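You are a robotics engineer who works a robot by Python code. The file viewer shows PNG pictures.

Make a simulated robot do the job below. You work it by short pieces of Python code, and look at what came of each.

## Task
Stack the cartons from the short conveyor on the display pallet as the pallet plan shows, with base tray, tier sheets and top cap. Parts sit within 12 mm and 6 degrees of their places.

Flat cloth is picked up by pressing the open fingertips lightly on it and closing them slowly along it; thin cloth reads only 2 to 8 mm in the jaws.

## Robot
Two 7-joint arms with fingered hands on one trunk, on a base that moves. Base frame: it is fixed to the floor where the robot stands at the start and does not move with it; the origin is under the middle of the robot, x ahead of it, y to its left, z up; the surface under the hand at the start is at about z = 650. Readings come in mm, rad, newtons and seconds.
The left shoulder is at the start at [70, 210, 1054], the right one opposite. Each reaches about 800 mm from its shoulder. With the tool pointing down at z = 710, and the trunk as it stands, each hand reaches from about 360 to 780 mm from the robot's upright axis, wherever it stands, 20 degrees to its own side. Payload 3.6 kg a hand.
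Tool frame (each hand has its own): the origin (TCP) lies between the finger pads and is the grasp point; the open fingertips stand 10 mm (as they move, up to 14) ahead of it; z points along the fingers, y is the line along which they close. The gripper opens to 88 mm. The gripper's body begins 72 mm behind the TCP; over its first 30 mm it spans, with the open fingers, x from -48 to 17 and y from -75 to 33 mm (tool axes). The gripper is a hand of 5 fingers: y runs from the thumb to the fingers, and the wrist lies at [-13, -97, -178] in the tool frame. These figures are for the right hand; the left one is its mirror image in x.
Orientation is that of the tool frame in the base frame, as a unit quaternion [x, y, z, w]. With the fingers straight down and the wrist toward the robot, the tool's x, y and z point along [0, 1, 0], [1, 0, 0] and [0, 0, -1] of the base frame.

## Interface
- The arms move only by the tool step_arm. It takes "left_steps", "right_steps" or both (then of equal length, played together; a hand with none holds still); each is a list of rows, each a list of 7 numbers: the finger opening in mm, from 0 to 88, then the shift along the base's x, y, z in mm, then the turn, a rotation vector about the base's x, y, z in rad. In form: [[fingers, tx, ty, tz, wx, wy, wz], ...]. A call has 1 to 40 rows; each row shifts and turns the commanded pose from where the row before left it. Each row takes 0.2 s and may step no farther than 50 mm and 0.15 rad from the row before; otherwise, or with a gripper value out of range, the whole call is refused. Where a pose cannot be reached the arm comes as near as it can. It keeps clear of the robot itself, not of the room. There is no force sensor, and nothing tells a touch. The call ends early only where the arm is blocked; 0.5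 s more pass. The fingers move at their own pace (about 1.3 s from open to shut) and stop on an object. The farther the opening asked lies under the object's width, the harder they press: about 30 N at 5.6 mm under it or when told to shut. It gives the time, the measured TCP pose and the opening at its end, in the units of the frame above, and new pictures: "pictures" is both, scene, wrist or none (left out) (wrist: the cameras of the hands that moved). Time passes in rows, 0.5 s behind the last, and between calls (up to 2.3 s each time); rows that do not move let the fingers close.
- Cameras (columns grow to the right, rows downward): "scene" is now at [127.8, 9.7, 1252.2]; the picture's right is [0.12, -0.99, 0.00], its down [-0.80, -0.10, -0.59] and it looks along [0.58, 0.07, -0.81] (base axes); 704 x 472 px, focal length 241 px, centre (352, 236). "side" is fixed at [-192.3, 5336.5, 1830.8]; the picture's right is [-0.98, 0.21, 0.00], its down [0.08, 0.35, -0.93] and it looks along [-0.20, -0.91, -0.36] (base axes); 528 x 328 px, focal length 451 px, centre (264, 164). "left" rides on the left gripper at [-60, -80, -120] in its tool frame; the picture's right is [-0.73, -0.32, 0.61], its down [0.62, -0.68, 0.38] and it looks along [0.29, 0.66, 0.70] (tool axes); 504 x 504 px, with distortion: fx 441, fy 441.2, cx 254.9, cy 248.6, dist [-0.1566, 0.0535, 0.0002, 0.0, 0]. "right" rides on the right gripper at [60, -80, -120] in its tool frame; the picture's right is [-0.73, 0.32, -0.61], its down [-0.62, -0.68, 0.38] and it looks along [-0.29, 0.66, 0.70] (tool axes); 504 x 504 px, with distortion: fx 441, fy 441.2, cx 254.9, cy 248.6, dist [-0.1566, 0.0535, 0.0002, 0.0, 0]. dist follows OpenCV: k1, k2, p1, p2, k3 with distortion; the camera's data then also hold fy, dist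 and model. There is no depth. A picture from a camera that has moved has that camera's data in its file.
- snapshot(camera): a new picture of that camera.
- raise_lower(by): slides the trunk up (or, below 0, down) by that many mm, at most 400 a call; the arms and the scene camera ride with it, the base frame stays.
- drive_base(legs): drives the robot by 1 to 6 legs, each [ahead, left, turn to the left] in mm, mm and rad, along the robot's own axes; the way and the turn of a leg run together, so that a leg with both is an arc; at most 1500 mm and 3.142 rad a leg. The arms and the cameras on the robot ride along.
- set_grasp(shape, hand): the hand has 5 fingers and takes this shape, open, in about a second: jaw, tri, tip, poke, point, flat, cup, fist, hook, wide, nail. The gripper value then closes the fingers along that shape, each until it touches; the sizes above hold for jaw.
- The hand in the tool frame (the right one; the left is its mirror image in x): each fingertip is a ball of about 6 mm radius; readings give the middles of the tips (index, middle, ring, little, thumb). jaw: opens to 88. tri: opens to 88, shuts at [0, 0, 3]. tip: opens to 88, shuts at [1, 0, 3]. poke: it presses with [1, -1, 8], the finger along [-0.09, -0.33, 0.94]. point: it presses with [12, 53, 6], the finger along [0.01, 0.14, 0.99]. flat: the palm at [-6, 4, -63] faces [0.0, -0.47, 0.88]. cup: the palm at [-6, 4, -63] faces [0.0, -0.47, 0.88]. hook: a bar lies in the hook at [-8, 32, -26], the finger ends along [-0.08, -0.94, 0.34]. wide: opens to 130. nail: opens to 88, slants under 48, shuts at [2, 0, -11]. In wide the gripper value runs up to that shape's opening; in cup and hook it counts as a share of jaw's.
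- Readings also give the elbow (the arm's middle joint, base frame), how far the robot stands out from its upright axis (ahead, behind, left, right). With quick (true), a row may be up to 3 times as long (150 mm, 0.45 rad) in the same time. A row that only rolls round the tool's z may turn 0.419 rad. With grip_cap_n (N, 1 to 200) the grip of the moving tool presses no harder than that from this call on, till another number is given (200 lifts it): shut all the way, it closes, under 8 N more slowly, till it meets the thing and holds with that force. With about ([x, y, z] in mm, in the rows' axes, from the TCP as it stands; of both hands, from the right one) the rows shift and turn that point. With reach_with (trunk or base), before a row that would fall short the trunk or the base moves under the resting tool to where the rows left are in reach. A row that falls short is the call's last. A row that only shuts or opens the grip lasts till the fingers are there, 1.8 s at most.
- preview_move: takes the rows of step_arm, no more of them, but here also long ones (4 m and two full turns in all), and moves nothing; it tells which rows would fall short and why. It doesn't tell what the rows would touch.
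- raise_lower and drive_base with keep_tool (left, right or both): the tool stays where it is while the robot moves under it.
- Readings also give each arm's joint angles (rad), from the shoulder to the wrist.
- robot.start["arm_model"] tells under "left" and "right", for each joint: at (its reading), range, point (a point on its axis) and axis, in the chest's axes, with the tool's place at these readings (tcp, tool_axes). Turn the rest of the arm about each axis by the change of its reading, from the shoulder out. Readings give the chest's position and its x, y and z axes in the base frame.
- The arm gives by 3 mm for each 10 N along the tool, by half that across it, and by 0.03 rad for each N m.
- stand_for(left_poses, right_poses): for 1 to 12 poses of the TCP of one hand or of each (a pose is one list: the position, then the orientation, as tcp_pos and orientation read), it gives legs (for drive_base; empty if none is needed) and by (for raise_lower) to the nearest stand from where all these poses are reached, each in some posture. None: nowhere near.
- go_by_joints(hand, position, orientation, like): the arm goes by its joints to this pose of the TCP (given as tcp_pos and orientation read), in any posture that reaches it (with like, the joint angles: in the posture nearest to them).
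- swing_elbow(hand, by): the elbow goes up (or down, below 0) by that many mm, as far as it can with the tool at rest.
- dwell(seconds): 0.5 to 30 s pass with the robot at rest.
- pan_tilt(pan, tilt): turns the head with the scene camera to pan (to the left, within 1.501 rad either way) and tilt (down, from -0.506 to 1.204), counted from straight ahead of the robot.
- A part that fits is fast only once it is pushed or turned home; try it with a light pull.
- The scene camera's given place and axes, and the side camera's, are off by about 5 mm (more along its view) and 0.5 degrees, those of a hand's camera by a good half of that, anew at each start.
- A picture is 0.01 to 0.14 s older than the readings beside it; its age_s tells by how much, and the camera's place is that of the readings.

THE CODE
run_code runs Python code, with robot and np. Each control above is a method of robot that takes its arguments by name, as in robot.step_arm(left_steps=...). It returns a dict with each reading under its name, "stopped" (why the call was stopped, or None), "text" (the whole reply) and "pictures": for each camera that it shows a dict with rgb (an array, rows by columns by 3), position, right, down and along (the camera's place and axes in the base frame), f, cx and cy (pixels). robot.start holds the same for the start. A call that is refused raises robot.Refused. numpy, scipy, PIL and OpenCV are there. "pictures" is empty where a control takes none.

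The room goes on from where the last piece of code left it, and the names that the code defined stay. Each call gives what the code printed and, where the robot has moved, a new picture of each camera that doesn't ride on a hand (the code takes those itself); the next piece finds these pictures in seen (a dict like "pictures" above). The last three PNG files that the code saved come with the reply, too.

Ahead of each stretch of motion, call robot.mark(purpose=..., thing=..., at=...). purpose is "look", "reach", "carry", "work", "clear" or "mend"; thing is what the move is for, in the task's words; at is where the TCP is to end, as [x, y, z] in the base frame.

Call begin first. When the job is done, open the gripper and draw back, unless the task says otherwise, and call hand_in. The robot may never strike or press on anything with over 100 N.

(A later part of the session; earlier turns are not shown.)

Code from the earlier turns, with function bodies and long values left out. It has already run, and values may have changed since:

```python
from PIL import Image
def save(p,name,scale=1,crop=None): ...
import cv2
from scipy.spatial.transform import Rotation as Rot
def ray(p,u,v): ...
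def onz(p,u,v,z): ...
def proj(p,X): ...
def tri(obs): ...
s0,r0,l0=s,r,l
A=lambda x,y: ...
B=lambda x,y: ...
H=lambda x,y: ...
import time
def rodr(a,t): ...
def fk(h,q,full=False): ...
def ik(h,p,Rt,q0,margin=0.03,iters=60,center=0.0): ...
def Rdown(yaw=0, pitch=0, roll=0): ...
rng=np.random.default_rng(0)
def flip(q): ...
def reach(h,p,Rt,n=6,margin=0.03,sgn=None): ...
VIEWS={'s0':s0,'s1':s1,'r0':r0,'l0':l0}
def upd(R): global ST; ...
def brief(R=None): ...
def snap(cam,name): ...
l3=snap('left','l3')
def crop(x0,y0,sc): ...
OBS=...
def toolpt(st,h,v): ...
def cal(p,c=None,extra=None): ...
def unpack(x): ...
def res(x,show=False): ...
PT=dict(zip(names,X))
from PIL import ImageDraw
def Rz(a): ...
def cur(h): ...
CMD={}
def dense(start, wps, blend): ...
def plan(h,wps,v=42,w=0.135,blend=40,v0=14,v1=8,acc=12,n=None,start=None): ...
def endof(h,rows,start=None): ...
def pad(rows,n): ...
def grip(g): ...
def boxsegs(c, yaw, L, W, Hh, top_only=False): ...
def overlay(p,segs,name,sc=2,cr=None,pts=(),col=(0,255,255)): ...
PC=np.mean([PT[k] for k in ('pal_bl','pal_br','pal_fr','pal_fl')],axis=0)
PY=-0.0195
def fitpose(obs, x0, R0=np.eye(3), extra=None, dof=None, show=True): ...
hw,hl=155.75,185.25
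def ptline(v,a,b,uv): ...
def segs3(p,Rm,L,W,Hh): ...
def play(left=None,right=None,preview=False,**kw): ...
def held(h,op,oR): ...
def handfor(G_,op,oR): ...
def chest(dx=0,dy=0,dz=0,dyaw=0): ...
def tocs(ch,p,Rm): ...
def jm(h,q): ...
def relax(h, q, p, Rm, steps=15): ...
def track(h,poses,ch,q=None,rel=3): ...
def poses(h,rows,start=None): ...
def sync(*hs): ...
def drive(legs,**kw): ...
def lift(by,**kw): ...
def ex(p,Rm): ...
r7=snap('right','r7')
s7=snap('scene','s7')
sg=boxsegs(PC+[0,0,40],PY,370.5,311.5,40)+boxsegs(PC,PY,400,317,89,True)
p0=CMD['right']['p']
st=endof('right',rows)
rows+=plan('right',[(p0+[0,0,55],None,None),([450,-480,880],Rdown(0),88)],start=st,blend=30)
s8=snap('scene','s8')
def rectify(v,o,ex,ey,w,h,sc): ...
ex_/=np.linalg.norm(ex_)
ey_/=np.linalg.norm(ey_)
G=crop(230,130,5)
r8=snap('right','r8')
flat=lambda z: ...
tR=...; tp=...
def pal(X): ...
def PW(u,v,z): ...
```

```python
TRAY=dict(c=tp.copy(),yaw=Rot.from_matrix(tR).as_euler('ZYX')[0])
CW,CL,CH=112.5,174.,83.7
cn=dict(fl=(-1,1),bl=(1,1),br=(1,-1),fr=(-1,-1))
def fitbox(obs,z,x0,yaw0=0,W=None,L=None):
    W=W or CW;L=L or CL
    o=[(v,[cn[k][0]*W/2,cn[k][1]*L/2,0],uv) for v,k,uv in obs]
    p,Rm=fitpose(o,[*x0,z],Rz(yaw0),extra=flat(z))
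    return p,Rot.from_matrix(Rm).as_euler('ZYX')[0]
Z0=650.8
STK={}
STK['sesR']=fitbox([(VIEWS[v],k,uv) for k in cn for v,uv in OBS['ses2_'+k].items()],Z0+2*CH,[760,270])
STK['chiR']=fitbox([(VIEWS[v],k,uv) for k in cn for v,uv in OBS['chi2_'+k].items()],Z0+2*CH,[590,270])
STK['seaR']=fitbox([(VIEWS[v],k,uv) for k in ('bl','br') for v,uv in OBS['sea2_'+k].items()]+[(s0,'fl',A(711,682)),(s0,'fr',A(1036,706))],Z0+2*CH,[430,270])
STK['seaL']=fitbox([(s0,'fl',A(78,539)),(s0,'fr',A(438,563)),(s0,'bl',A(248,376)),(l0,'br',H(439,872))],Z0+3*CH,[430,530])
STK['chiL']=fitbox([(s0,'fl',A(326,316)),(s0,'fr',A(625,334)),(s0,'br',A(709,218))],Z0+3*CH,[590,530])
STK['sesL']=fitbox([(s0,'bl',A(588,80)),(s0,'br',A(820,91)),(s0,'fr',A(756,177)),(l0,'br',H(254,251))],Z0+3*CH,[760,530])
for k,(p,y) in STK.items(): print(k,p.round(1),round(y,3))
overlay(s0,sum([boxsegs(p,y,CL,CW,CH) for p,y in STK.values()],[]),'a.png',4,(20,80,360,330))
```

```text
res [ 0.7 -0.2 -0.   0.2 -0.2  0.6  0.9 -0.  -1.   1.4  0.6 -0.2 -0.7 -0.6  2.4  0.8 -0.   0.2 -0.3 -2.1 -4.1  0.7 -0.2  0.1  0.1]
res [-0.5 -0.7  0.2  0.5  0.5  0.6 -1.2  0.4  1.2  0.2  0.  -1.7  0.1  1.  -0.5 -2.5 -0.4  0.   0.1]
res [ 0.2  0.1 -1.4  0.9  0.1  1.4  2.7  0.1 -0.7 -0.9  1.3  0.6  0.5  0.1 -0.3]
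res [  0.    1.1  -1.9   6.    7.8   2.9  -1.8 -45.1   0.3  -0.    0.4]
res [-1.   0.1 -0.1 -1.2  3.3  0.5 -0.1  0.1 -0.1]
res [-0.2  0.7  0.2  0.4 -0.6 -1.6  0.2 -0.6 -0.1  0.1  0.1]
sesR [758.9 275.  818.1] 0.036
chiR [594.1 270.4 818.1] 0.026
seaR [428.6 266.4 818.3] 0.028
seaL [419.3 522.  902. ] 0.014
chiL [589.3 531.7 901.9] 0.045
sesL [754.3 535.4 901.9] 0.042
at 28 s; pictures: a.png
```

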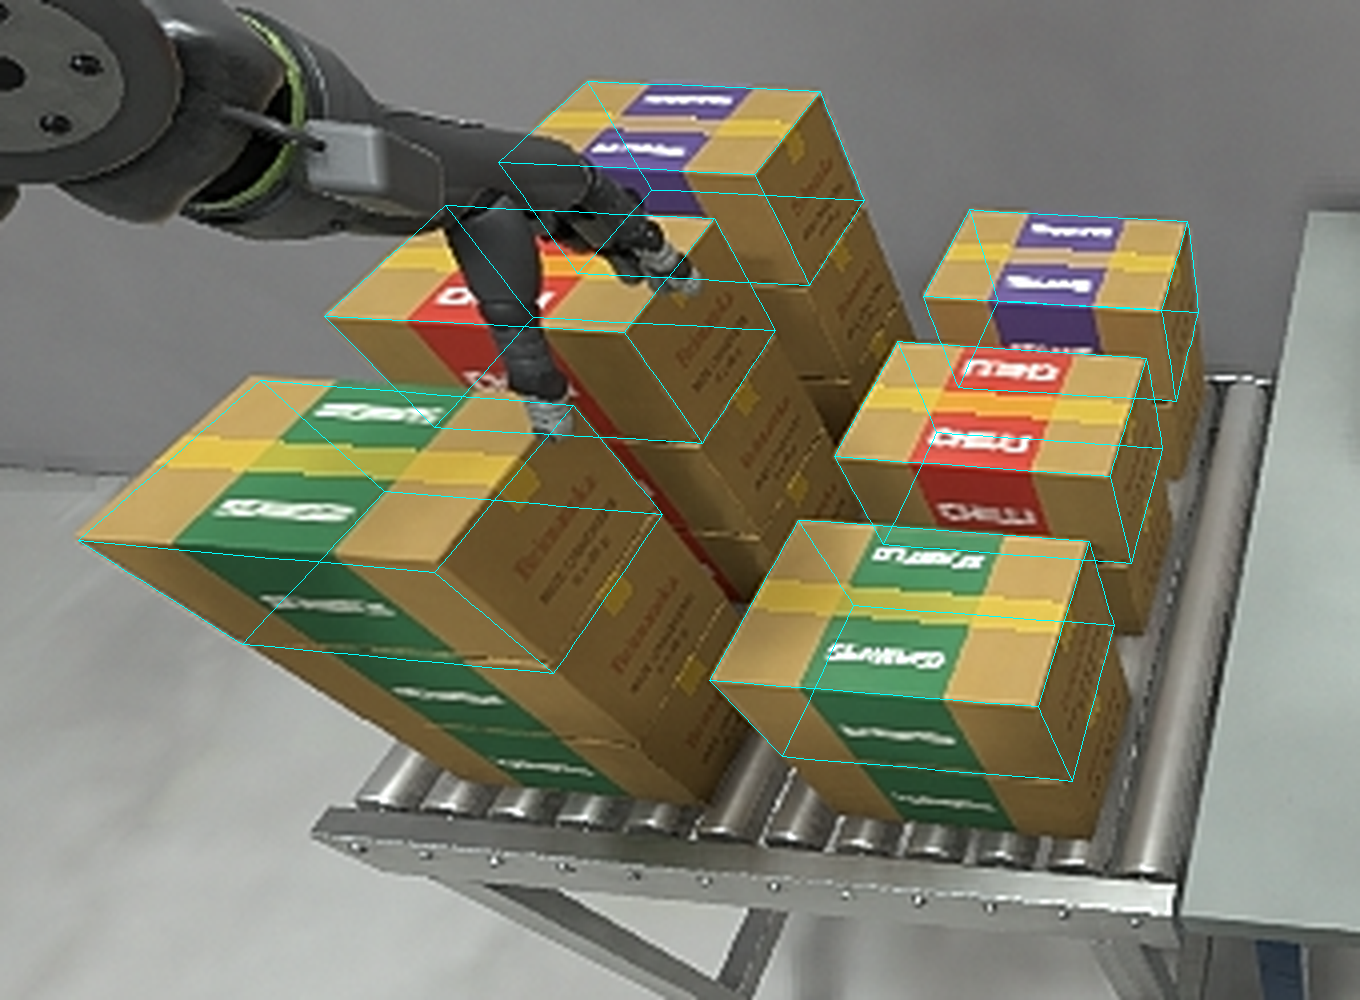

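```python
STK['seaL']=fitbox([(s0,'fl',A(78,539)),(s0,'fr',A(438,563)),(s0,'bl',A(248,376))],Z0+3*CH,[430,530]);print(STK['seaL'])
def solve(h,p,Rm,ch,qs,rel=30):
    pc,Rc=tocs(ch,p,Rm);q,ep,er=ik(h,pc,Rc,qs,0.02,100);q=relax(h,q,pc,Rc,rel);return q,ep,er
def jpath(h,qa,qb,ch,n=9):
    for t in np.linspace(0,1,n):
        P,R_,pts,_=fk(h,qa+(qb-qa)*t,True);print(round(t,2),'tcp',(ch[0]+ch[1]@P).round(),'z',(ch[1]@R_)[:,2].round(2),'elb',(ch[0]+ch[1]@pts[3]).round(),'wr',(ch[0]+ch[1]@pts[5]).round())
qa=np.array(ST['right_joint angles'])
pr=np.array([690,-514,900.])
qb,ep,er=solve('right',pr,Rdown(0.035),chest(),[1.3,0.6,-1.2,1.0,1.3,-0.9,0.8]);print(qb,ep,er)
jpath('right',qa,qb,chest())
```

```text
res [-1.8 -0.2  0.1 -0.8  2.3  1.7 -0.   0.2  0.1]
(array([422.904, 526.411, 901.894]), np.float64(0.04282177500008637))
[ 1.741  0.428 -1.797  1.168  1.315 -1.009  0.827] 0.05161689467777196 3.447216867408847e-05
0.0 tcp [ 444. -480.  881.] z [ 0.  0. -1.] elb [ 292. -739. 1207.] wr [ 347. -492. 1059.]
0.12 tcp [ 426. -413.  880.] z [-0.25  0.5  -0.83] elb [ 303. -733. 1195.] wr [ 382. -484. 1065.]
0.25 tcp [ 443. -343.  922.] z [-0.16  0.9  -0.41] elb [ 313. -728. 1183.] wr [ 416. -478. 1071.]
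0.38 tcp [ 503. -304.  985.] z [0.24 0.97 0.03] elb [ 322. -723. 1169.] wr [ 450. -477. 1077.]
0.5 tcp [ 591. -314. 1037.] z [0.72 0.66 0.21] elb [ 330. -718. 1156.] wr [ 482. -479. 1082.]
0.62 tcp [ 674. -368. 1050.] z [0.99 0.17 0.03] elb [ 338. -713. 1141.] wr [ 513. -485. 1086.]
0.75 tcp [ 724. -439. 1018.] z [ 0.89 -0.21 -0.4 ] elb [ 344. -708. 1126.] wr [ 542. -496. 1086.]
0.88 tcp [ 727. -495.  958.] z [ 0.49 -0.27 -0.83] elb [ 350. -703. 1111.] wr [ 569. -511. 1084.]
1.0 tcp [ 690. -514.  900.] z [ 0.  0. -1.] elb [ 355. -698. 1095.] wr [ 594. -530. 1078.]
at 28 s; pictures: none, as the robot has not moved
```

```python
def quat(Rm): return [float(x) for x in Rot.from_matrix(Rm).as_quat()]
def goto(x,y,th=0.0,via=(),**kw):
    bx,by,bt=ST['robot x, y, heading'];legs=[]
    for X,Y,T in list(via)+[(x,y,th)]:
        d=Rz(-(bt+T)/2)@[X-bx,Y-by,0];legs.append([float(d[0]),float(d[1]),float(T-bt)]);bx,by,bt=X,Y,T
    drive(legs,**kw)
robot.mark(purpose="reach",thing="sesame cartons",at=[759,275,795])
R=upd(robot.go_by_joints(hand='right',position=[690,-514,900],orientation=quat(Rdown(0.035)),like=[float(x) for x in qb]))
brief()
upd(robot.set_grasp(shape='wide',hand='right'));upd(robot.set_grasp(shape='wide',hand='left'))
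CMD['left']['g']=CMD['right']['g']=130
print(ST['right_fingertips'],ST['left_fingertips'],ST['right_opening'])
goto(60,400)
s9=snap('scene','s9');r9=snap('right','r9');l9=snap('left','l9')
allsg=lambda:sum([boxsegs(p,y,CL,CW,CH,True) for p,y in STK.values()],[])
overlay(s9,allsg(),'a.png',4,(160,70,500,360));overlay(r9,allsg(),'r.png');overlay(l9,allsg(),'l.png')
```

```text
Traceback (most recent call last):
  File "code25", line 9, in <module>
    R=upd(robot.go_by_joints(hand='right',position=[690,-514,900],orientation=quat(Rdown(0.035)),like=[float(x) for x in qb]))
          ~~~~~~~~~~~~~~~~~~^^^^^^^^^^^^^^^^^^^^^^^^^^^^^^^^^^^^^^^^^^^^^^^^^^^^^^^^^^^^^^^^^^^^^^^^^^^^^^^^^^^^^^^^^^^^^^^^^
Refused: it found no way there; nothing moved
at 28 s; pictures: scene, side
```

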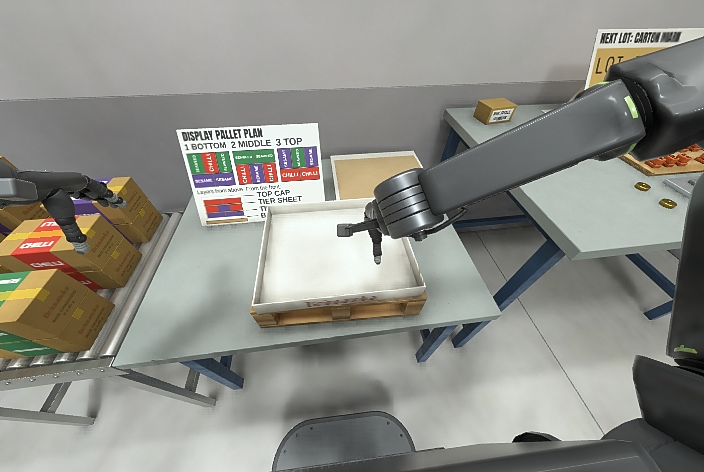

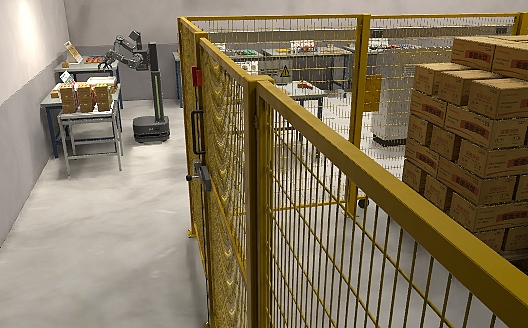

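```python
def dev(h,qa,qb):
    P=np.array([fk(h,qa+(qb-qa)*t)[0] for t in np.linspace(0,1,25)]);a,b=P[0],P[-1]
    t=np.clip((P-a)@(b-a)/((b-a)@(b-a)),0,1);return np.linalg.norm(P-a-t[:,None]*(b-a),axis=1).max().round(),(min(a[2],b[2])-P[:,2].min()).round()
print(dev('right',qa,qb))
for p_ in ([690,-514,900],[700,-480,940],[740,-500,950],[660,-480,930]):
  for pit in (0,0.3,0.55):
    q,ep,er=solve('right',np.array(p_,float),Rdown(0.035,pit),chest(),qb,10);print(p_,pit,q.round(2),round(ep,1),dev('right',qa,q))
```

```text
(np.float64(235.0), np.float64(6.0))
[690, -514, 900] 0 [ 1.75  0.42 -1.82  1.17  1.33 -1.    0.83] 0.0 (np.float64(232.0), np.float64(7.0))
[690, -514, 900] 0.3 [ 1.72  0.56 -1.84  1.47  0.82 -0.89  1.25] 0.0 (np.float64(207.0), np.float64(8.0))
[690, -514, 900] 0.55 [ 1.62  0.63 -1.8   1.62  0.35 -0.92  1.54] 0.0 (np.float64(199.0), np.float64(9.0))
[700, -480, 940] 0 [ 1.82  0.3  -1.83  1.03  1.43 -1.05  0.78] 0.0 (np.float64(224.0), np.float64(5.0))
[700, -480, 940] 0.3 [ 1.79  0.45 -1.83  1.38  0.94 -0.93  1.2 ] 0.0 (np.float64(210.0), np.float64(6.0))
[700, -480, 940] 0.55 [ 1.72  0.52 -1.82  1.55  0.47 -0.94  1.51] 0.0 (np.float64(203.0), np.float64(7.0))
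[740, -500, 950] 0 [ 1.75  0.16 -1.73  0.63  1.5  -1.05  0.49] 0.0 (np.float64(252.0), np.float64(3.0))
[740, -500, 950] 0.3 [ 1.75  0.39 -1.77  1.14  1.03 -0.86  0.99] 0.0 (np.float64(222.0), np.float64(5.0))
[740, -500, 950] 0.55 [ 1.7   0.49 -1.78  1.35  0.55 -0.81  1.38] 0.0 (np.float64(205.0), np.float64(6.0))
[660, -480, 930] 0 [ 1.87  0.41 -1.89  1.31  1.36 -1.04  0.97] 0.0 (np.float64(213.0), np.float64(6.0))
[660, -480, 930] 0.3 [ 1.83  0.53 -1.87  1.6   0.86 -0.99  1.35] 0.0 (np.float64(205.0), np.float64(7.0))
[660, -480, 930] 0.55 [ 1.74  0.59 -1.85  1.74  0.42 -1.05  1.6 ] 0.0 (np.float64(202.0), np.float64(8.0))
at 28 s; pictures: none, as the robot has not moved
```

```python
for p_ in ([690,-440,930],[660,-420,930],[680,-400,950],[700,-420,980]):
  for pit,rol in ((0.3,0),(0.55,0),(0.3,0.3),(0.55,0.3),(0.8,0.3)):
    q,ep,er=solve('right',np.array(p_,float),Rdown(0.035,pit,rol),chest(),qb,10);print(p_,pit,rol,q.round(2),round(ep,1),dev('right',qa,q))
```

```text
[690, -440, 930] 0.3 0 [ 1.79  0.36 -1.85  1.38  0.9  -0.97  1.3 ] 0.0 (np.float64(203.0), np.float64(7.0))
[690, -440, 930] 0.55 0 [ 1.72  0.43 -1.84  1.55  0.46 -1.01  1.59] 0.0 (np.float64(201.0), np.float64(8.0))
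[690, -440, 930] 0.3 0.3 [ 1.68  0.51 -1.71  1.42  0.93 -0.74  1.29] 0.0 (np.float64(195.0), np.float64(7.0))
[690, -440, 930] 0.55 0.3 [ 1.56  0.57 -1.66  1.57  0.41 -0.73  1.59] 0.0 (np.float64(191.0), np.float64(8.0))
[690, -440, 930] 0.8 0.3 [ 1.38  0.6  -1.54  1.63 -0.09 -0.75  1.77] 0.0 (np.float64(197.0), np.float64(8.0))
[660, -420, 930] 0.3 0 [ 1.84  0.36 -1.9   1.51  0.88 -1.03  1.43] 0.0 (np.float64(196.0), np.float64(8.0))
[660, -420, 930] 0.55 0 [ 1.78  0.4  -1.91  1.66  0.46 -1.1   1.69] 0.0 (np.float64(197.0), np.float64(9.0))
[660, -420, 930] 0.3 0.3 [ 1.7   0.52 -1.73  1.56  0.85 -0.82  1.43] 0.0 (np.float64(191.0), np.float64(8.0))
[660, -420, 930] 0.55 0.3 [ 1.58  0.57 -1.68  1.7   0.36 -0.84  1.67] 0.0 (np.float64(192.0), np.float64(9.0))
[660, -420, 930] 0.8 0.3 [ 1.4   0.6  -1.58  1.75 -0.1  -0.88  1.81] 0.0 (np.float64(199.0), np.float64(10.0))
[680, -400, 950] 0.3 0 [ 1.85  0.27 -1.87  1.36  0.96 -1.01  1.34] 0.0 (np.float64(193.0), np.float64(6.0))
[680, -400, 950] 0.55 0 [ 1.79  0.32 -1.88  1.53  0.53 -1.06  1.63] 0.0 (np.float64(194.0), np.float64(8.0))
[680, -400, 950] 0.3 0.3 [ 1.73  0.42 -1.72  1.43  0.94 -0.81  1.36] 0.0 (np.float64(189.0), np.float64(6.0))
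[680, -400, 950] 0.55 0.3 [ 1.63  0.48 -1.68  1.58  0.44 -0.82  1.63] 0.0 (np.float64(189.0), np.float64(7.0))
[680, -400, 950] 0.8 0.3 [ 1.45  0.51 -1.59  1.65 -0.03 -0.85  1.78] 0.0 (np.float64(198.0), np.float64(8.0))
[700, -420, 980] 0.3 0 [ 1.87  0.28 -1.84  1.26  1.04 -0.98  1.2 ] 0.0 (np.float64(199.0), np.float64(5.0))
[700, -420, 980] 0.55 0 [ 1.82  0.35 -1.84  1.46  0.6  -1.    1.51] 0.0 (np.float64(197.0), np.float64(5.0))
[700, -420, 980] 0.3 0.3 [ 1.76  0.42 -1.69  1.32  1.07 -0.79  1.19] 0.0 (np.float64(196.0), np.float64(4.0))
[700, -420, 980] 0.55 0.3 [ 1.68  0.5  -1.68  1.5   0.57 -0.75  1.52] 0.0 (np.float64(189.0), np.float64(5.0))
[700, -420, 980] 0.8 0.3 [ 1.51  0.54 -1.57  1.59  0.06 -0.77  1.72] 0.0 (np.float64(196.0), np.float64(6.0))
at 28 s; pictures: none, as the robot has not moved
```

```python
ok=False
for p_,pit,rol in (([670,-400,935],0.3,0.15),([680,-400,950],0.3,0.3),([670,-370,960],0.4,0.3),([650,-350,980],0.5,0.4)):
    q,ep,er=solve('right',np.array(p_,float),Rdown(0.035,pit,rol),chest(),qb,10)
    try:
        R=upd(robot.go_by_joints(hand='right',position=p_,orientation=quat(Rdown(0.035,pit,rol)),like=[float(x) for x in q]));ok=True;print(p_,pit,rol);break
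    except robot.Refused as e: print(p_,e,dev('right',qa,q))
if ok:
    brief()
    upd(robot.set_grasp(shape='wide',hand='right'));upd(robot.set_grasp(shape='wide',hand='left'))
    CMD['left']['g']=CMD['right']['g']=130
    print(ST['right_fingertips'],ST['left_fingertips'],ST['right_opening'])
    goto(60,400)
    s9=snap('scene','s9');r9=snap('right','r9');l9=snap('left','l9')
    allsg=lambda:sum([boxsegs(p,y,CL,CW,CH,True) for p,y in STK.values()],[])
    overlay(s9,allsg(),'a.png',4,(160,70,500,360));overlay(r9,allsg(),'r.png');overlay(l9,allsg(),'l.png')
```

```text
[670, -400, 935] 0.3 0.15
left [447.2 -35.6 971.5] [ 0.709  0.705 -0.002  0.001] open 87.5 q [ 0.89  1.48 -0.5   2.17  1.35 -1.41  0.65] elb [ 120.  128. 1045.]
right [ 669.6 -400.5  935.5] [0.675 0.719 0.158 0.049] open 80.1 q [ 1.71  0.39 -1.71  1.48  0.84 -0.98  1.37] elb [ 358. -686. 1093.]
base [0.4, -389.2, -0.004] chest [2.5, -386.2, 1052.7] t 33.8 stopped None
[[4.9, 70.0, -11.9], [-8.9, 71.1, -11.5], [-22.1, 72.2, -14.1], [-39.1, 65.4, -32.8], [-0.3, -70.7, -13.0]] [[-5.7, 69.6, -10.2], [8.8, 69.6, -10.1], [22.6, 68.3, -10.6], [38.0, 62.0, -26.6], [1.1, -70.0, -12.1]] 129.9
base [52.4, 399.1, 0.014] t 40.2 [array([0.8, 1. , 0.5]), array([1.7, 1.4, 1.6])]
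at 40 s; pictures: scene, side, a.png, r.png, l.png
```

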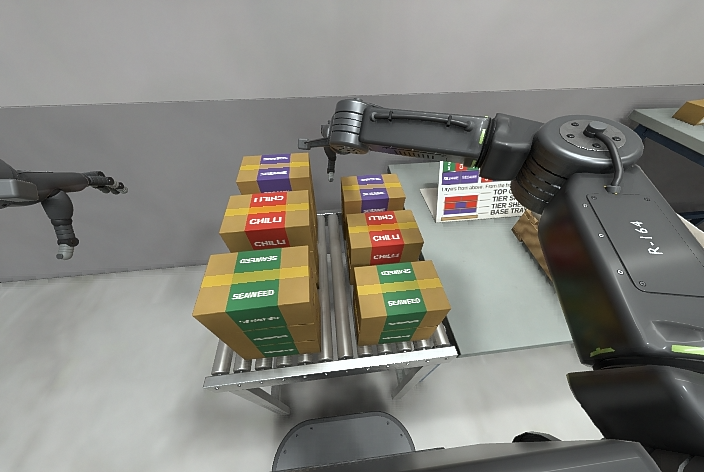

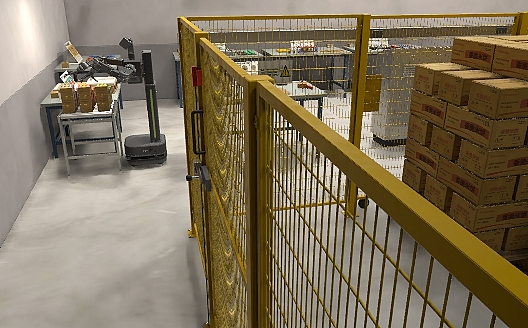

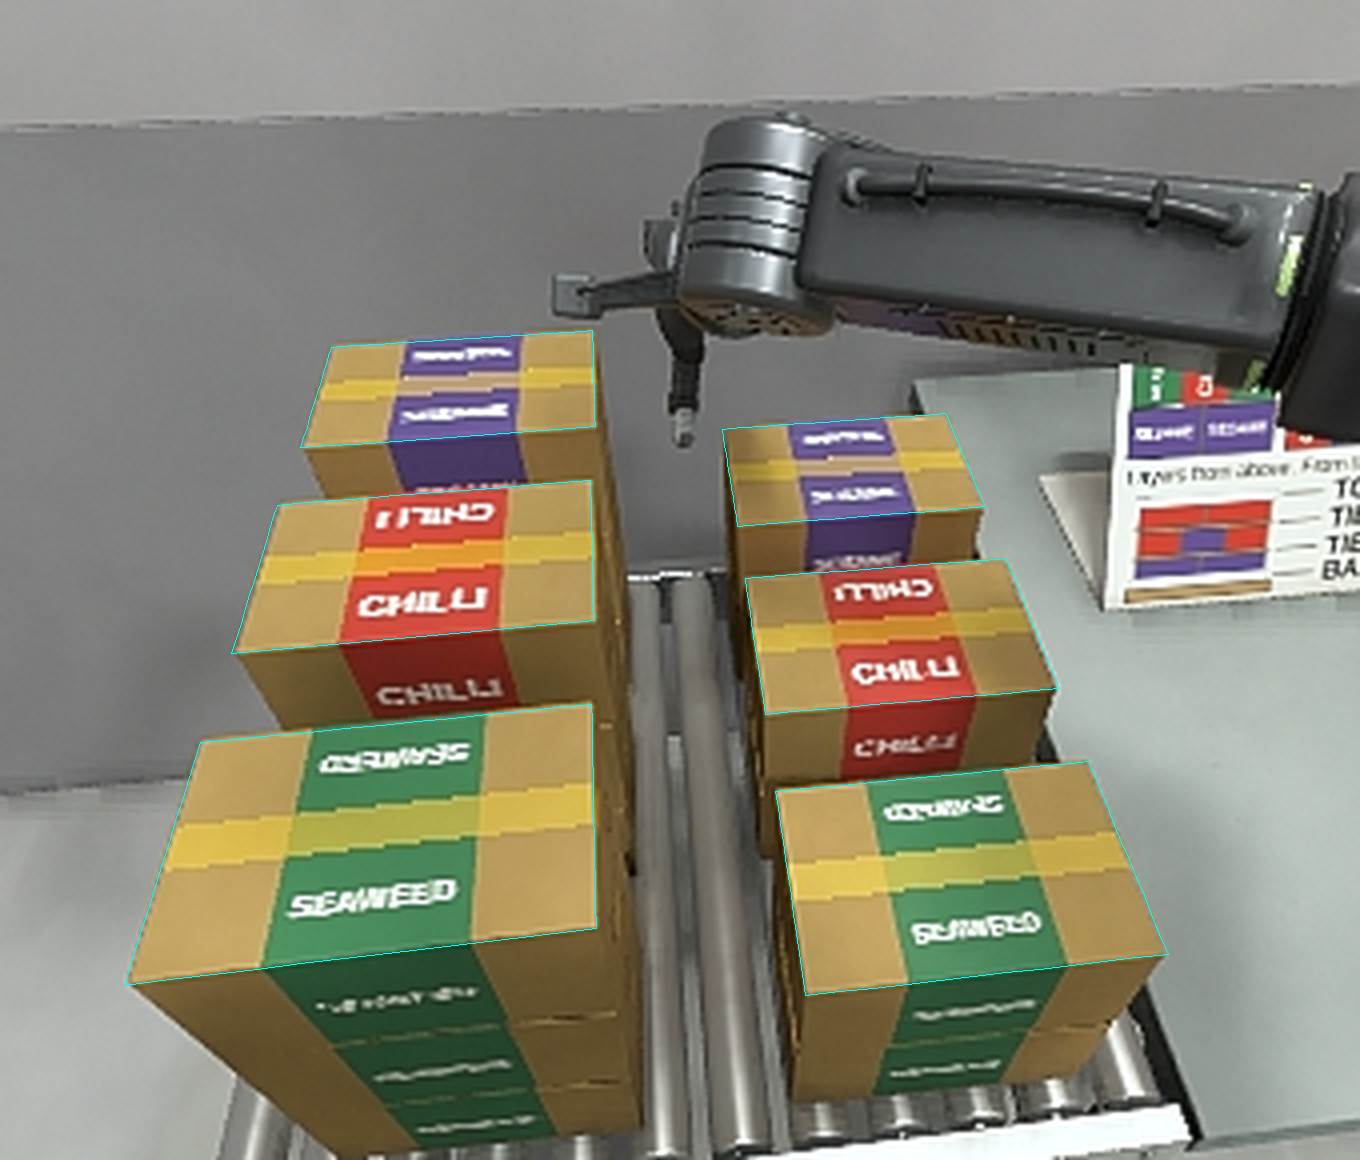

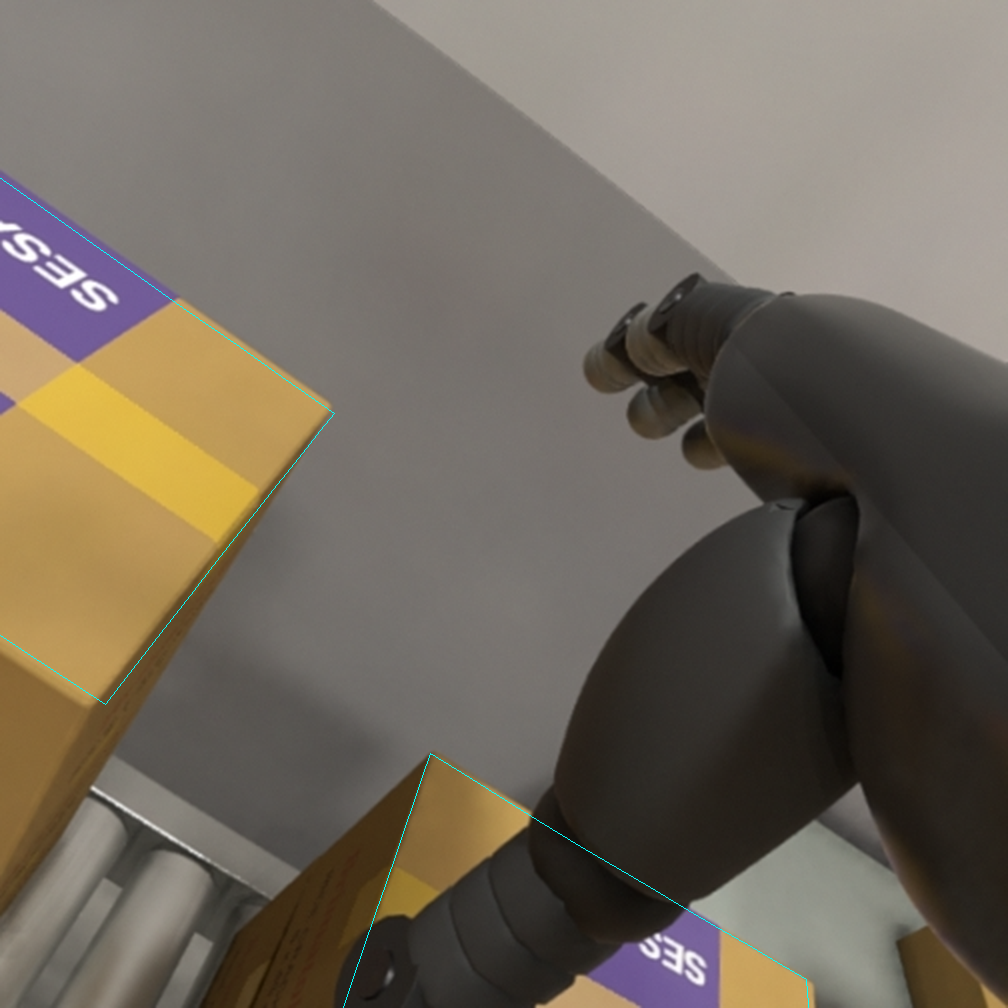

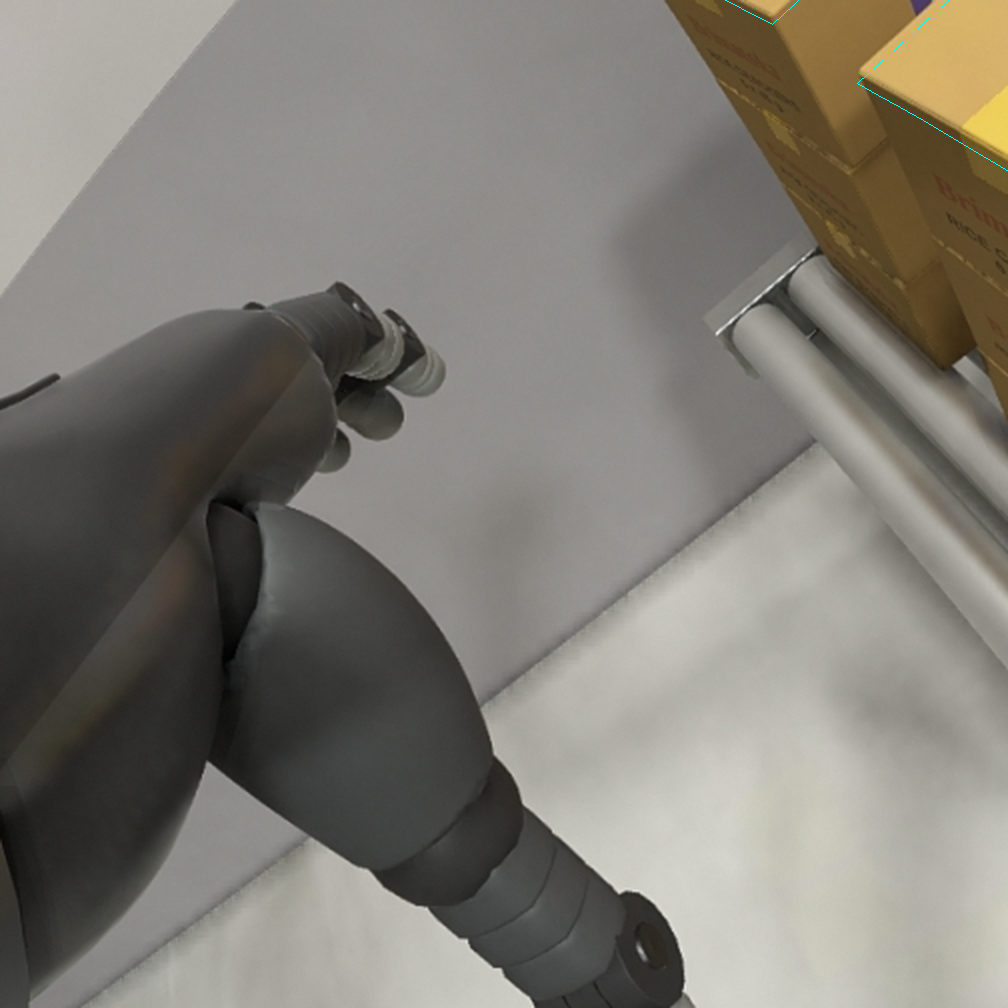

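```python
p,Rm=CMD['left']['p'],CMD['left']['R']
im=rectify(s9,p+Rm@[-3,-130,-130],Rm[:,1],Rm[:,2],240,160,5)
im=Image.fromarray(im);d=ImageDraw.Draw(im)
for y in range(-120,110,20): d.line([((y+130)*5,0),((y+130)*5,800)],fill=(0,255,255) if y else (255,0,0));d.text(((y+130)*5+2,2),str(y))
for z in range(-120,30,20): d.line([(0,(z+130)*5),(1200,(z+130)*5)],fill=(0,255,255) if z else (255,0,0));d.text((2,(z+130)*5+2),str(z))
im.save('a.png')
save(s9,'b.png',8,(0,150,150,280))
```

```text
at 40 s; pictures: a.png, b.png
```

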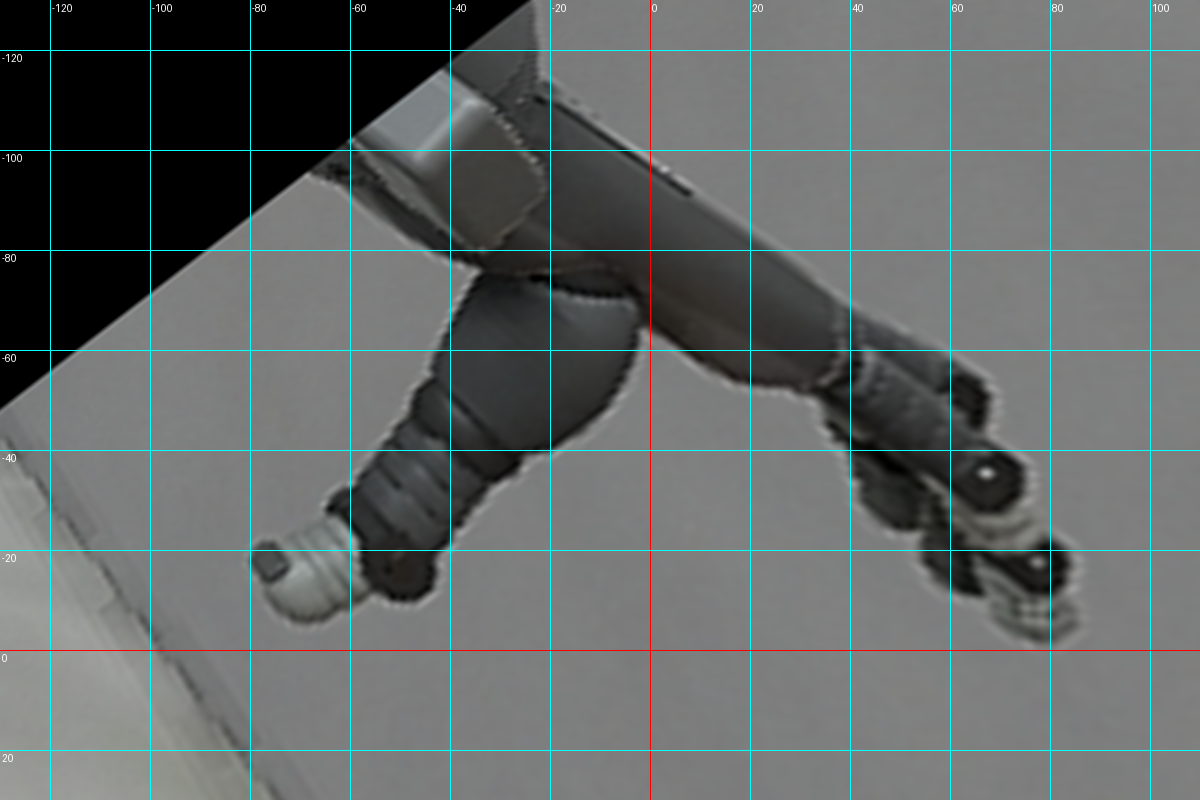

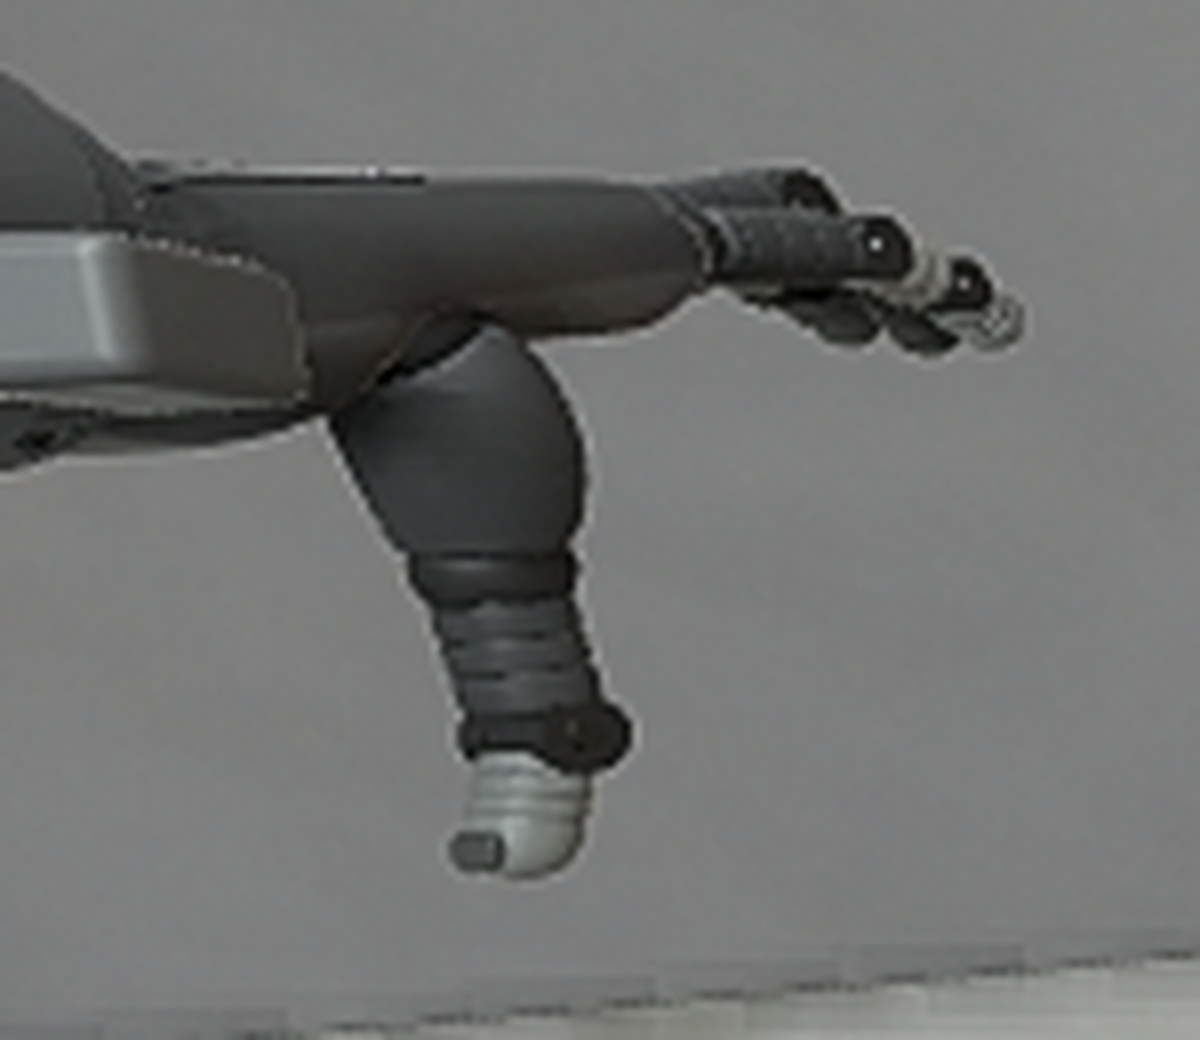

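```python
Gh=crop(0,150,8)
for nm,a,b in (('thumb IP cap',(578,735),(648,943)),('index PIP cap',(877,245),(357,305)),('index DIP cap',(965,283),(405,327)),('index tip',(995,322),(422,372)),('thumb MCP',(490,578),(447,850)),('thumb IP centre',(545,738),(628,955))):
    X,r_=tri([(cal(s9),*Gh(*a)),(cal(l9),*H(*b))]);print(nm,(Rm.T@(X-p)).round(1),r_)
print(proj(cal(s9),[p+Rm@t for t in ST['left_fingertips']])*8-[0,1200]+4)
print(proj(cal(l9),[p+Rm@t for t in ST['left_fingertips']])*2+1)
print(ST['left_fingertips'],ST['right_fingertips'])
# jaw at 88, from the start pictures
p0_,R0_=np.array(robot.start['left_tcp_pos']),Rot.from_quat(robot.start['left_orientation']).as_matrix()
im=Image.fromarray(rectify(s0,p0_+R0_@[-3,-130,-130],R0_[:,1],R0_[:,2],240,160,5));d=ImageDraw.Draw(im)
for y in range(-120,110,20): d.line([((y+130)*5,0),((y+130)*5,800)],fill=(0,255,255) if y else (255,0,0));d.text(((y+130)*5+2,2),str(y))
for z in range(-120,30,20): d.line([(0,(z+130)*5),(1200,(z+130)*5)],fill=(0,255,255) if z else (255,0,0));d.text((2,(z+130)*5+2),str(z))
im.save('a.png')
save(s9,'b.png',12,(290,100,380,190))
```

```text
thumb IP cap [ -5.8 -52.3 -19.5] [array([ 0.4, -0.2]), array([-0.4,  1.7])]
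index PIP cap [-14.5  56.1 -44. ] [array([-0.4, -0.8]), array([2.6, 2.1])]
index DIP cap [-12.4  68.6 -25.3] [array([-0.2, -0.7]), array([2. , 1.9])]
index tip [-3.7 76.5 -8.8] [array([-0.1, -0.4]), array([1. , 1.1])]
thumb MCP [  1.9 -36.  -41.4] [array([-1. ,  0.4]), array([ 1.2, -4.2])]
thumb IP centre [ -2.7 -53.1 -20.5] [array([ 1. , -0.4]), array([-1.1,  4.4])]
[[974.033 323.123]
 [910.855 329.771]
 [831.195 321.481]
 [665.659 275.805]
 [501.091 845.762]]
[[ 423.748  379.955]
 [ 383.018  422.504]
 [ 330.146  456.667]
 [ 225.588  488.463]
 [ 692.684 1115.082]]
[[-4.8, 70.5, -12.2], [9.1, 70.9, -11.1], [23.4, 71.3, -14.1], [39.1, 65.0, -32.0], [0.8, -71.0, -12.8]] [[4.9, 70.0, -11.9], [-8.9, 71.1, -11.5], [-22.1, 72.2, -14.1], [-39.1, 65.4, -32.8], [-0.3, -70.7, -13.0]]
at 40 s; pictures: a.png, b.png
```

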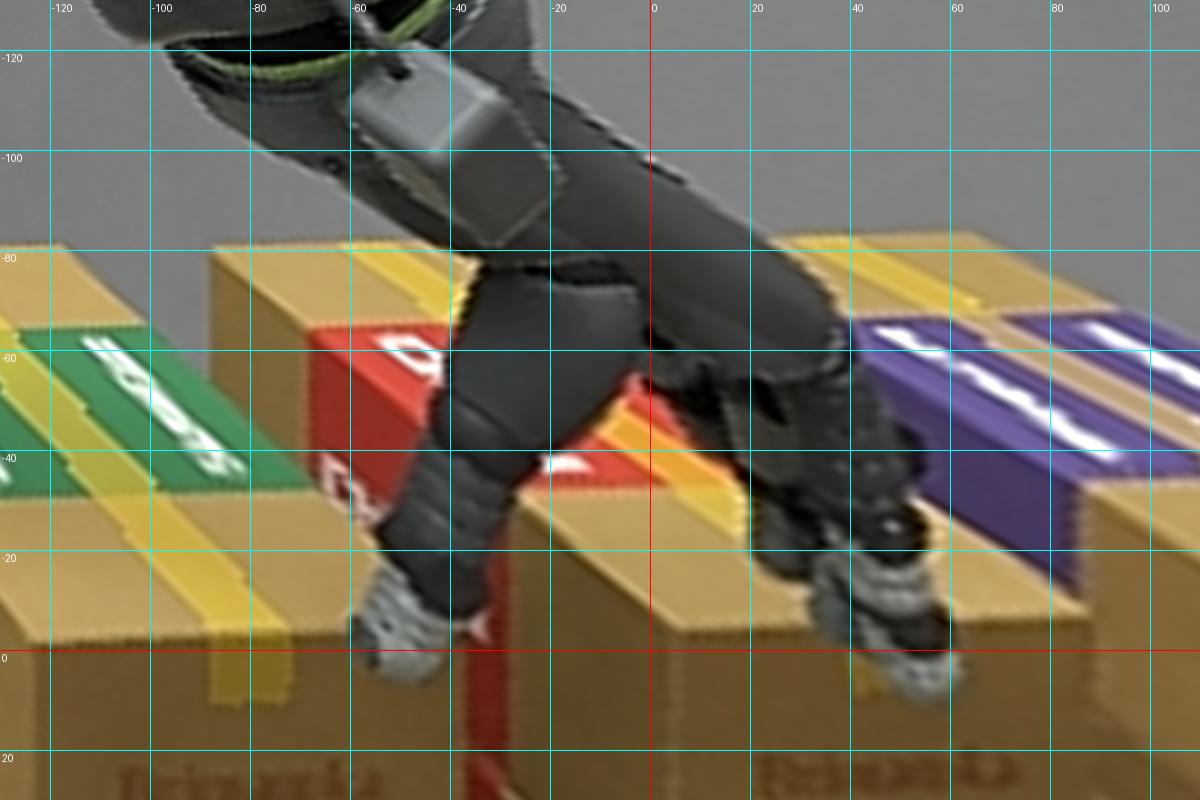

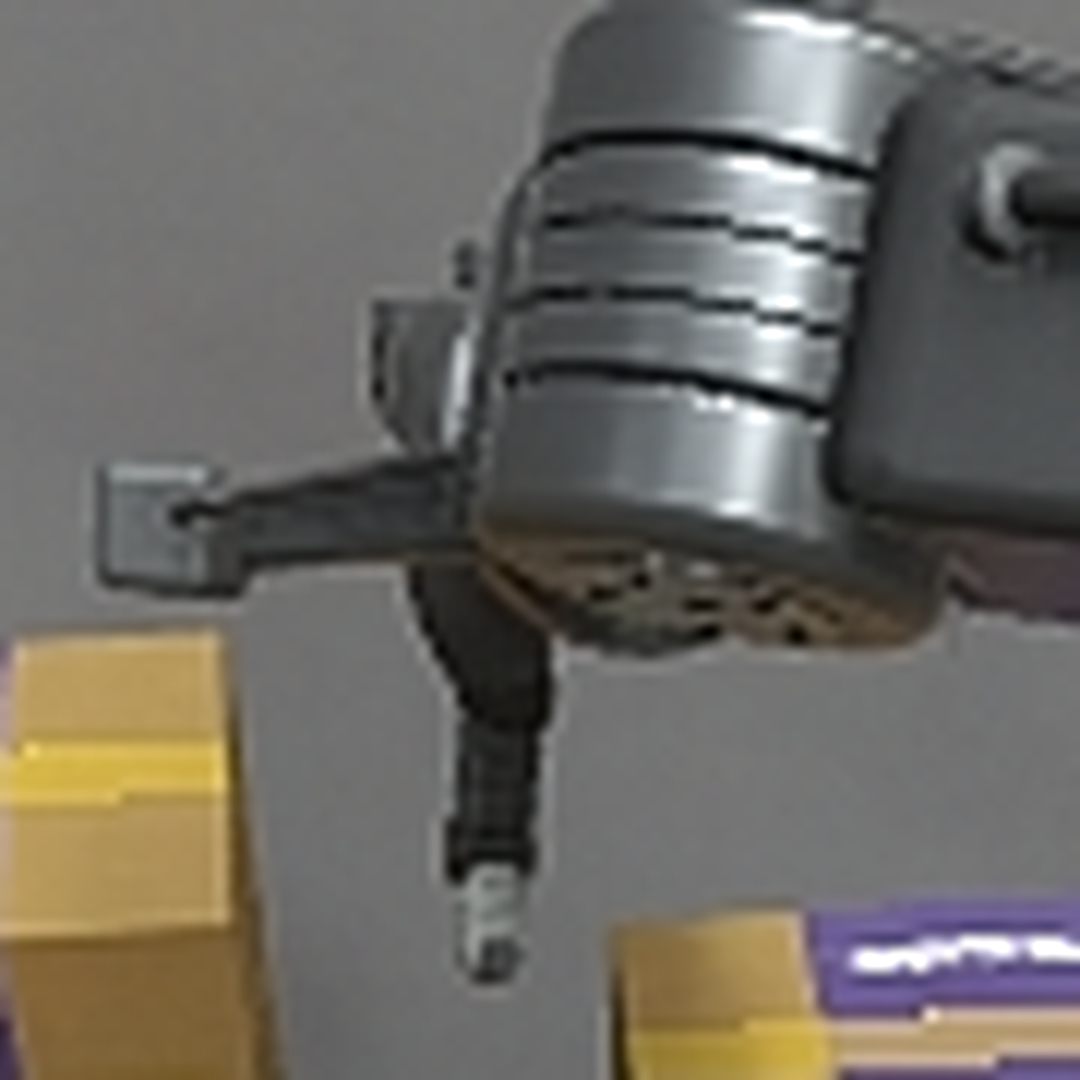

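```python
FT=np.array([0,0.88,0.47]);FT/=np.linalg.norm(FT);NT=np.array([0,-FT[2],FT[1]])
CPT={'right':np.array([-9,84,-12.]),'left':np.array([9,84,-12.])}
def flatR(h,al,be):
    # carton frame: x forward, y left. hand presses on the end face; al: fingers forward, be: fingers lean into the face
    sgn=1 if h=='right' else -1
    n=np.array([0,sgn,0.]);f=np.array([np.sin(al),0,-np.cos(al)])
    f2=f*np.cos(be)+n*np.sin(be);n2=n*np.cos(be)-f*np.sin(be)
    return np.c_[f2,n2,np.cross(f2,n2)]@np.c_[FT,NT,np.cross(FT,NT)].T
def holdpose(h,c,yaw,al,be,half=87,d=25):
    sgn=1 if h=='right' else -1
    Rm=Rz(yaw)@flatR(h,al,be);return np.array(c,float)+Rz(yaw)@[0,-sgn*half,-d]-Rm@CPT[h],Rm
def best(h,p,Rm,ch,sgn,n=5):
    pc,Rc=tocs(ch,p,Rm);bq=None;bm=-1
    for k in range(n):
        qs=np.array([1.2,0.7,-1.0,1.4,1.2*-sgn,0.8*sgn,0.])+np.r_[rng.normal(0,0.4,6),rng.uniform(-2.5,2.5)]
        q,ep,er=ik(h,pc,Rc,qs,0.0,40)
        if ep<1 and er<0.005 and np.sign(q[5])==sgn:
            q=relax(h,q,pc,Rc,12);m=jm(h,q).min()
            if m>bm: bq,bm=q,m
            if bm>0.15: break
    return bm,bq
def CH_(x,y,z,yaw=0): return np.array([x,y,z],float),Rz(yaw)
t=time.time()
for nm,c in (('ses low',[757,0,735]),('ses hi',[757,0,902]),('sea low',[425,0,735]),('sea hi',[425,0,930])):
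  for al in (0.2,0.5,0.8):
    o=[]
    for zt in (1054,1200,1350):
      for sg in (-1,1):
        m,q=best('right',*holdpose('right',c,0,al,0.1),CH_(60,0,zt),sg)
        o.append('%d/%+d:%5.2f q7=%s'%(zt,sg,m,'  - ' if q is None else '%4.1f'%q[6]))
    print(nm,al,' | '.join(o))
print(time.time()-t)
```

```text
ses low 0.2 1054/-1: 0.29 q7= 1.7 | 1054/+1: 0.29 q7=-1.5 | 1200/-1:-1.00 q7=  -  | 1200/+1:-1.00 q7=  -  | 1350/-1:-1.00 q7=  -  | 1350/+1:-1.00 q7=  - 
ses low 0.5 1054/-1: 0.49 q7= 1.9 | 1054/+1: 0.75 q7=-1.2 | 1200/-1: 0.48 q7= 1.4 | 1200/+1: 0.48 q7=-1.8 | 1350/-1:-1.00 q7=  -  | 1350/+1:-1.00 q7=  - 
ses low 0.8 1054/-1: 0.73 q7= 2.3 | 1054/+1: 0.67 q7=-1.1 | 1200/-1: 0.67 q7= 1.4 | 1200/+1: 0.42 q7= 2.6 | 1350/-1:-1.00 q7=  -  | 1350/+1:-1.00 q7=  - 
ses hi 0.2 1054/-1: 0.19 q7= 1.9 | 1054/+1: 0.19 q7=-1.3 | 1200/-1: 0.36 q7= 1.7 | 1200/+1: 0.34 q7=-1.4 | 1350/-1:-1.00 q7=  -  | 1350/+1:-1.00 q7=  - 
ses hi 0.5 1054/-1: 0.37 q7= 2.1 | 1054/+1: 0.38 q7=-1.0 | 1200/-1: 0.50 q7= 2.0 | 1200/+1: 0.58 q7=-1.1 | 1350/-1: 0.59 q7= 1.5 | 1350/+1: 0.61 q7=-1.6
ses hi 0.8 1054/-1: 0.33 q7= 2.1 | 1054/+1: 0.61 q7=-0.7 | 1200/-1: 0.27 q7=-2.5 | 1200/+1: 0.72 q7=-0.9 | 1350/-1: 0.66 q7= 1.4 | 1350/+1: 0.74 q7=-1.6
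sea low 0.2 1054/-1: 0.14 q7= 2.8 | 1054/+1: 0.14 q7=-0.3 | 1200/-1: 0.23 q7=-2.7 | 1200/+1: 0.45 q7=-0.2 | 1350/-1: 0.36 q7= 1.5 | 1350/+1: 0.60 q7=-0.9
sea low 0.5 1054/-1:-1.00 q7=  -  | 1054/+1:-1.00 q7=  -  | 1200/-1: 0.36 q7=-2.6 | 1200/+1: 0.16 q7=-1.0 | 1350/-1: 0.48 q7=-2.5 | 1350/+1: 0.34 q7=-1.4
sea low 0.8 1054/-1:-1.00 q7=  -  | 1054/+1:-1.00 q7=  -  | 1200/-1: 0.36 q7=-2.6 | 1200/+1: 0.27 q7=-1.8 | 1350/-1: 0.53 q7= 2.5 | 1350/+1: 0.54 q7=-1.8
sea hi 0.2 1054/-1: 0.08 q7= 2.8 | 1054/+1: 0.08 q7=-0.2 | 1200/-1: 0.07 q7= 2.9 | 1200/+1: 0.07 q7=-0.2 | 1350/-1: 0.33 q7= 2.7 | 1350/+1: 0.36 q7=-0.5
sea hi 0.5 1054/-1:-1.00 q7=  -  | 1054/+1:-1.00 q7=  -  | 1200/-1:-1.00 q7=  -  | 1200/+1:-1.00 q7=  -  | 1350/-1: 0.26 q7=-2.6 | 1350/+1: 0.15 q7=-0.8
sea hi 0.8 1054/-1:-1.00 q7=  -  | 1054/+1:-1.00 q7=  -  | 1200/-1:-1.00 q7=  -  | 1200/+1:-1.00 q7=  -  | 1350/-1: 0.29 q7=-2.6 | 1350/+1: 0.22 q7=-1.8
4.90661358833313
at 40 s; pictures: none, as the robot has not moved
```

```python
upd(robot.set_grasp(shape='flat',hand='left'));upd(robot.set_grasp(shape='flat',hand='right'))
CMD['left']['g']=CMD['right']['g']=88
print(ST['text'])
sync()
s10=snap('scene','s10');l10=snap('left','l10');r10=snap('right','r10')
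p,Rm=CMD['left']['p'],CMD['left']['R']
im=Image.fromarray(rectify(s10,p+Rm@[-3,-130,-130],Rm[:,1],Rm[:,2],240,160,5));d=ImageDraw.Draw(im)
for y in range(-120,110,20): d.line([((y+130)*5,0),((y+130)*5,800)],fill=(0,255,255) if y else (255,0,0));d.text(((y+130)*5+2,2),str(y))
for z in range(-120,30,20): d.line([(0,(z+130)*5),(1200,(z+130)*5)],fill=(0,255,255) if z else (255,0,0));d.text((2,(z+130)*5+2),str(z))
im.save('a.png');overlay(l10,[],'l.png',pts=[p+Rm@t for t in ST['left_fingertips']])
```

```text
time: 42.0
left_tcp_pos: [498.0, 760.2, 971.8]
left_orientation: [0.703, 0.711, -0.002, 0.0]
left_opening: 0.1
left_shape: flat
left_fingertips: [[-10.1, 81.1, -18.7], [10.4, 89.1, -15.6], [27.1, 82.0, -19.8], [46.2, 62.6, -30.9], [-34.0, 46.7, -40.7]]
left_joint angles: [0.887, 1.478, -0.503, 2.168, 1.347, -1.408, 0.649]
left_elbow: [165.2, 915.8, 1046.7]
right_tcp_pos: [724.2, 399.0, 935.0]
right_orientation: [0.67, 0.724, 0.158, 0.049]
right_opening: 80.5
right_shape: flat
right_fingertips: [[9.7, 80.8, -19.7], [-9.4, 87.6, -15.5], [-27.0, 79.7, -18.5], [-45.1, 63.7, -30.8], [43.6, 40.4, -38.0]]
right_joint angles: [1.714, 0.387, -1.714, 1.478, 0.841, -0.979, 1.374]
right_elbow: [421.1, 106.2, 1093.1]
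trunk travel left (down, up): [-589.0, 351.0]
robot x, y, heading: [52.4, 399.1, 0.014]
stands out: [759.0, 267.0, 584.0, 366.0]
chest position: [57.5, 403.6, 1053.5]
chest axes: [[0.9999, 0.0105, -0.0027], [-0.0105, 0.9999, -0.0012], [0.0027, 0.0012, 1.0]]
head pan, tilt: [-0.099, 0.85]
at 42 s; pictures: scene, side, a.png, l.png
```

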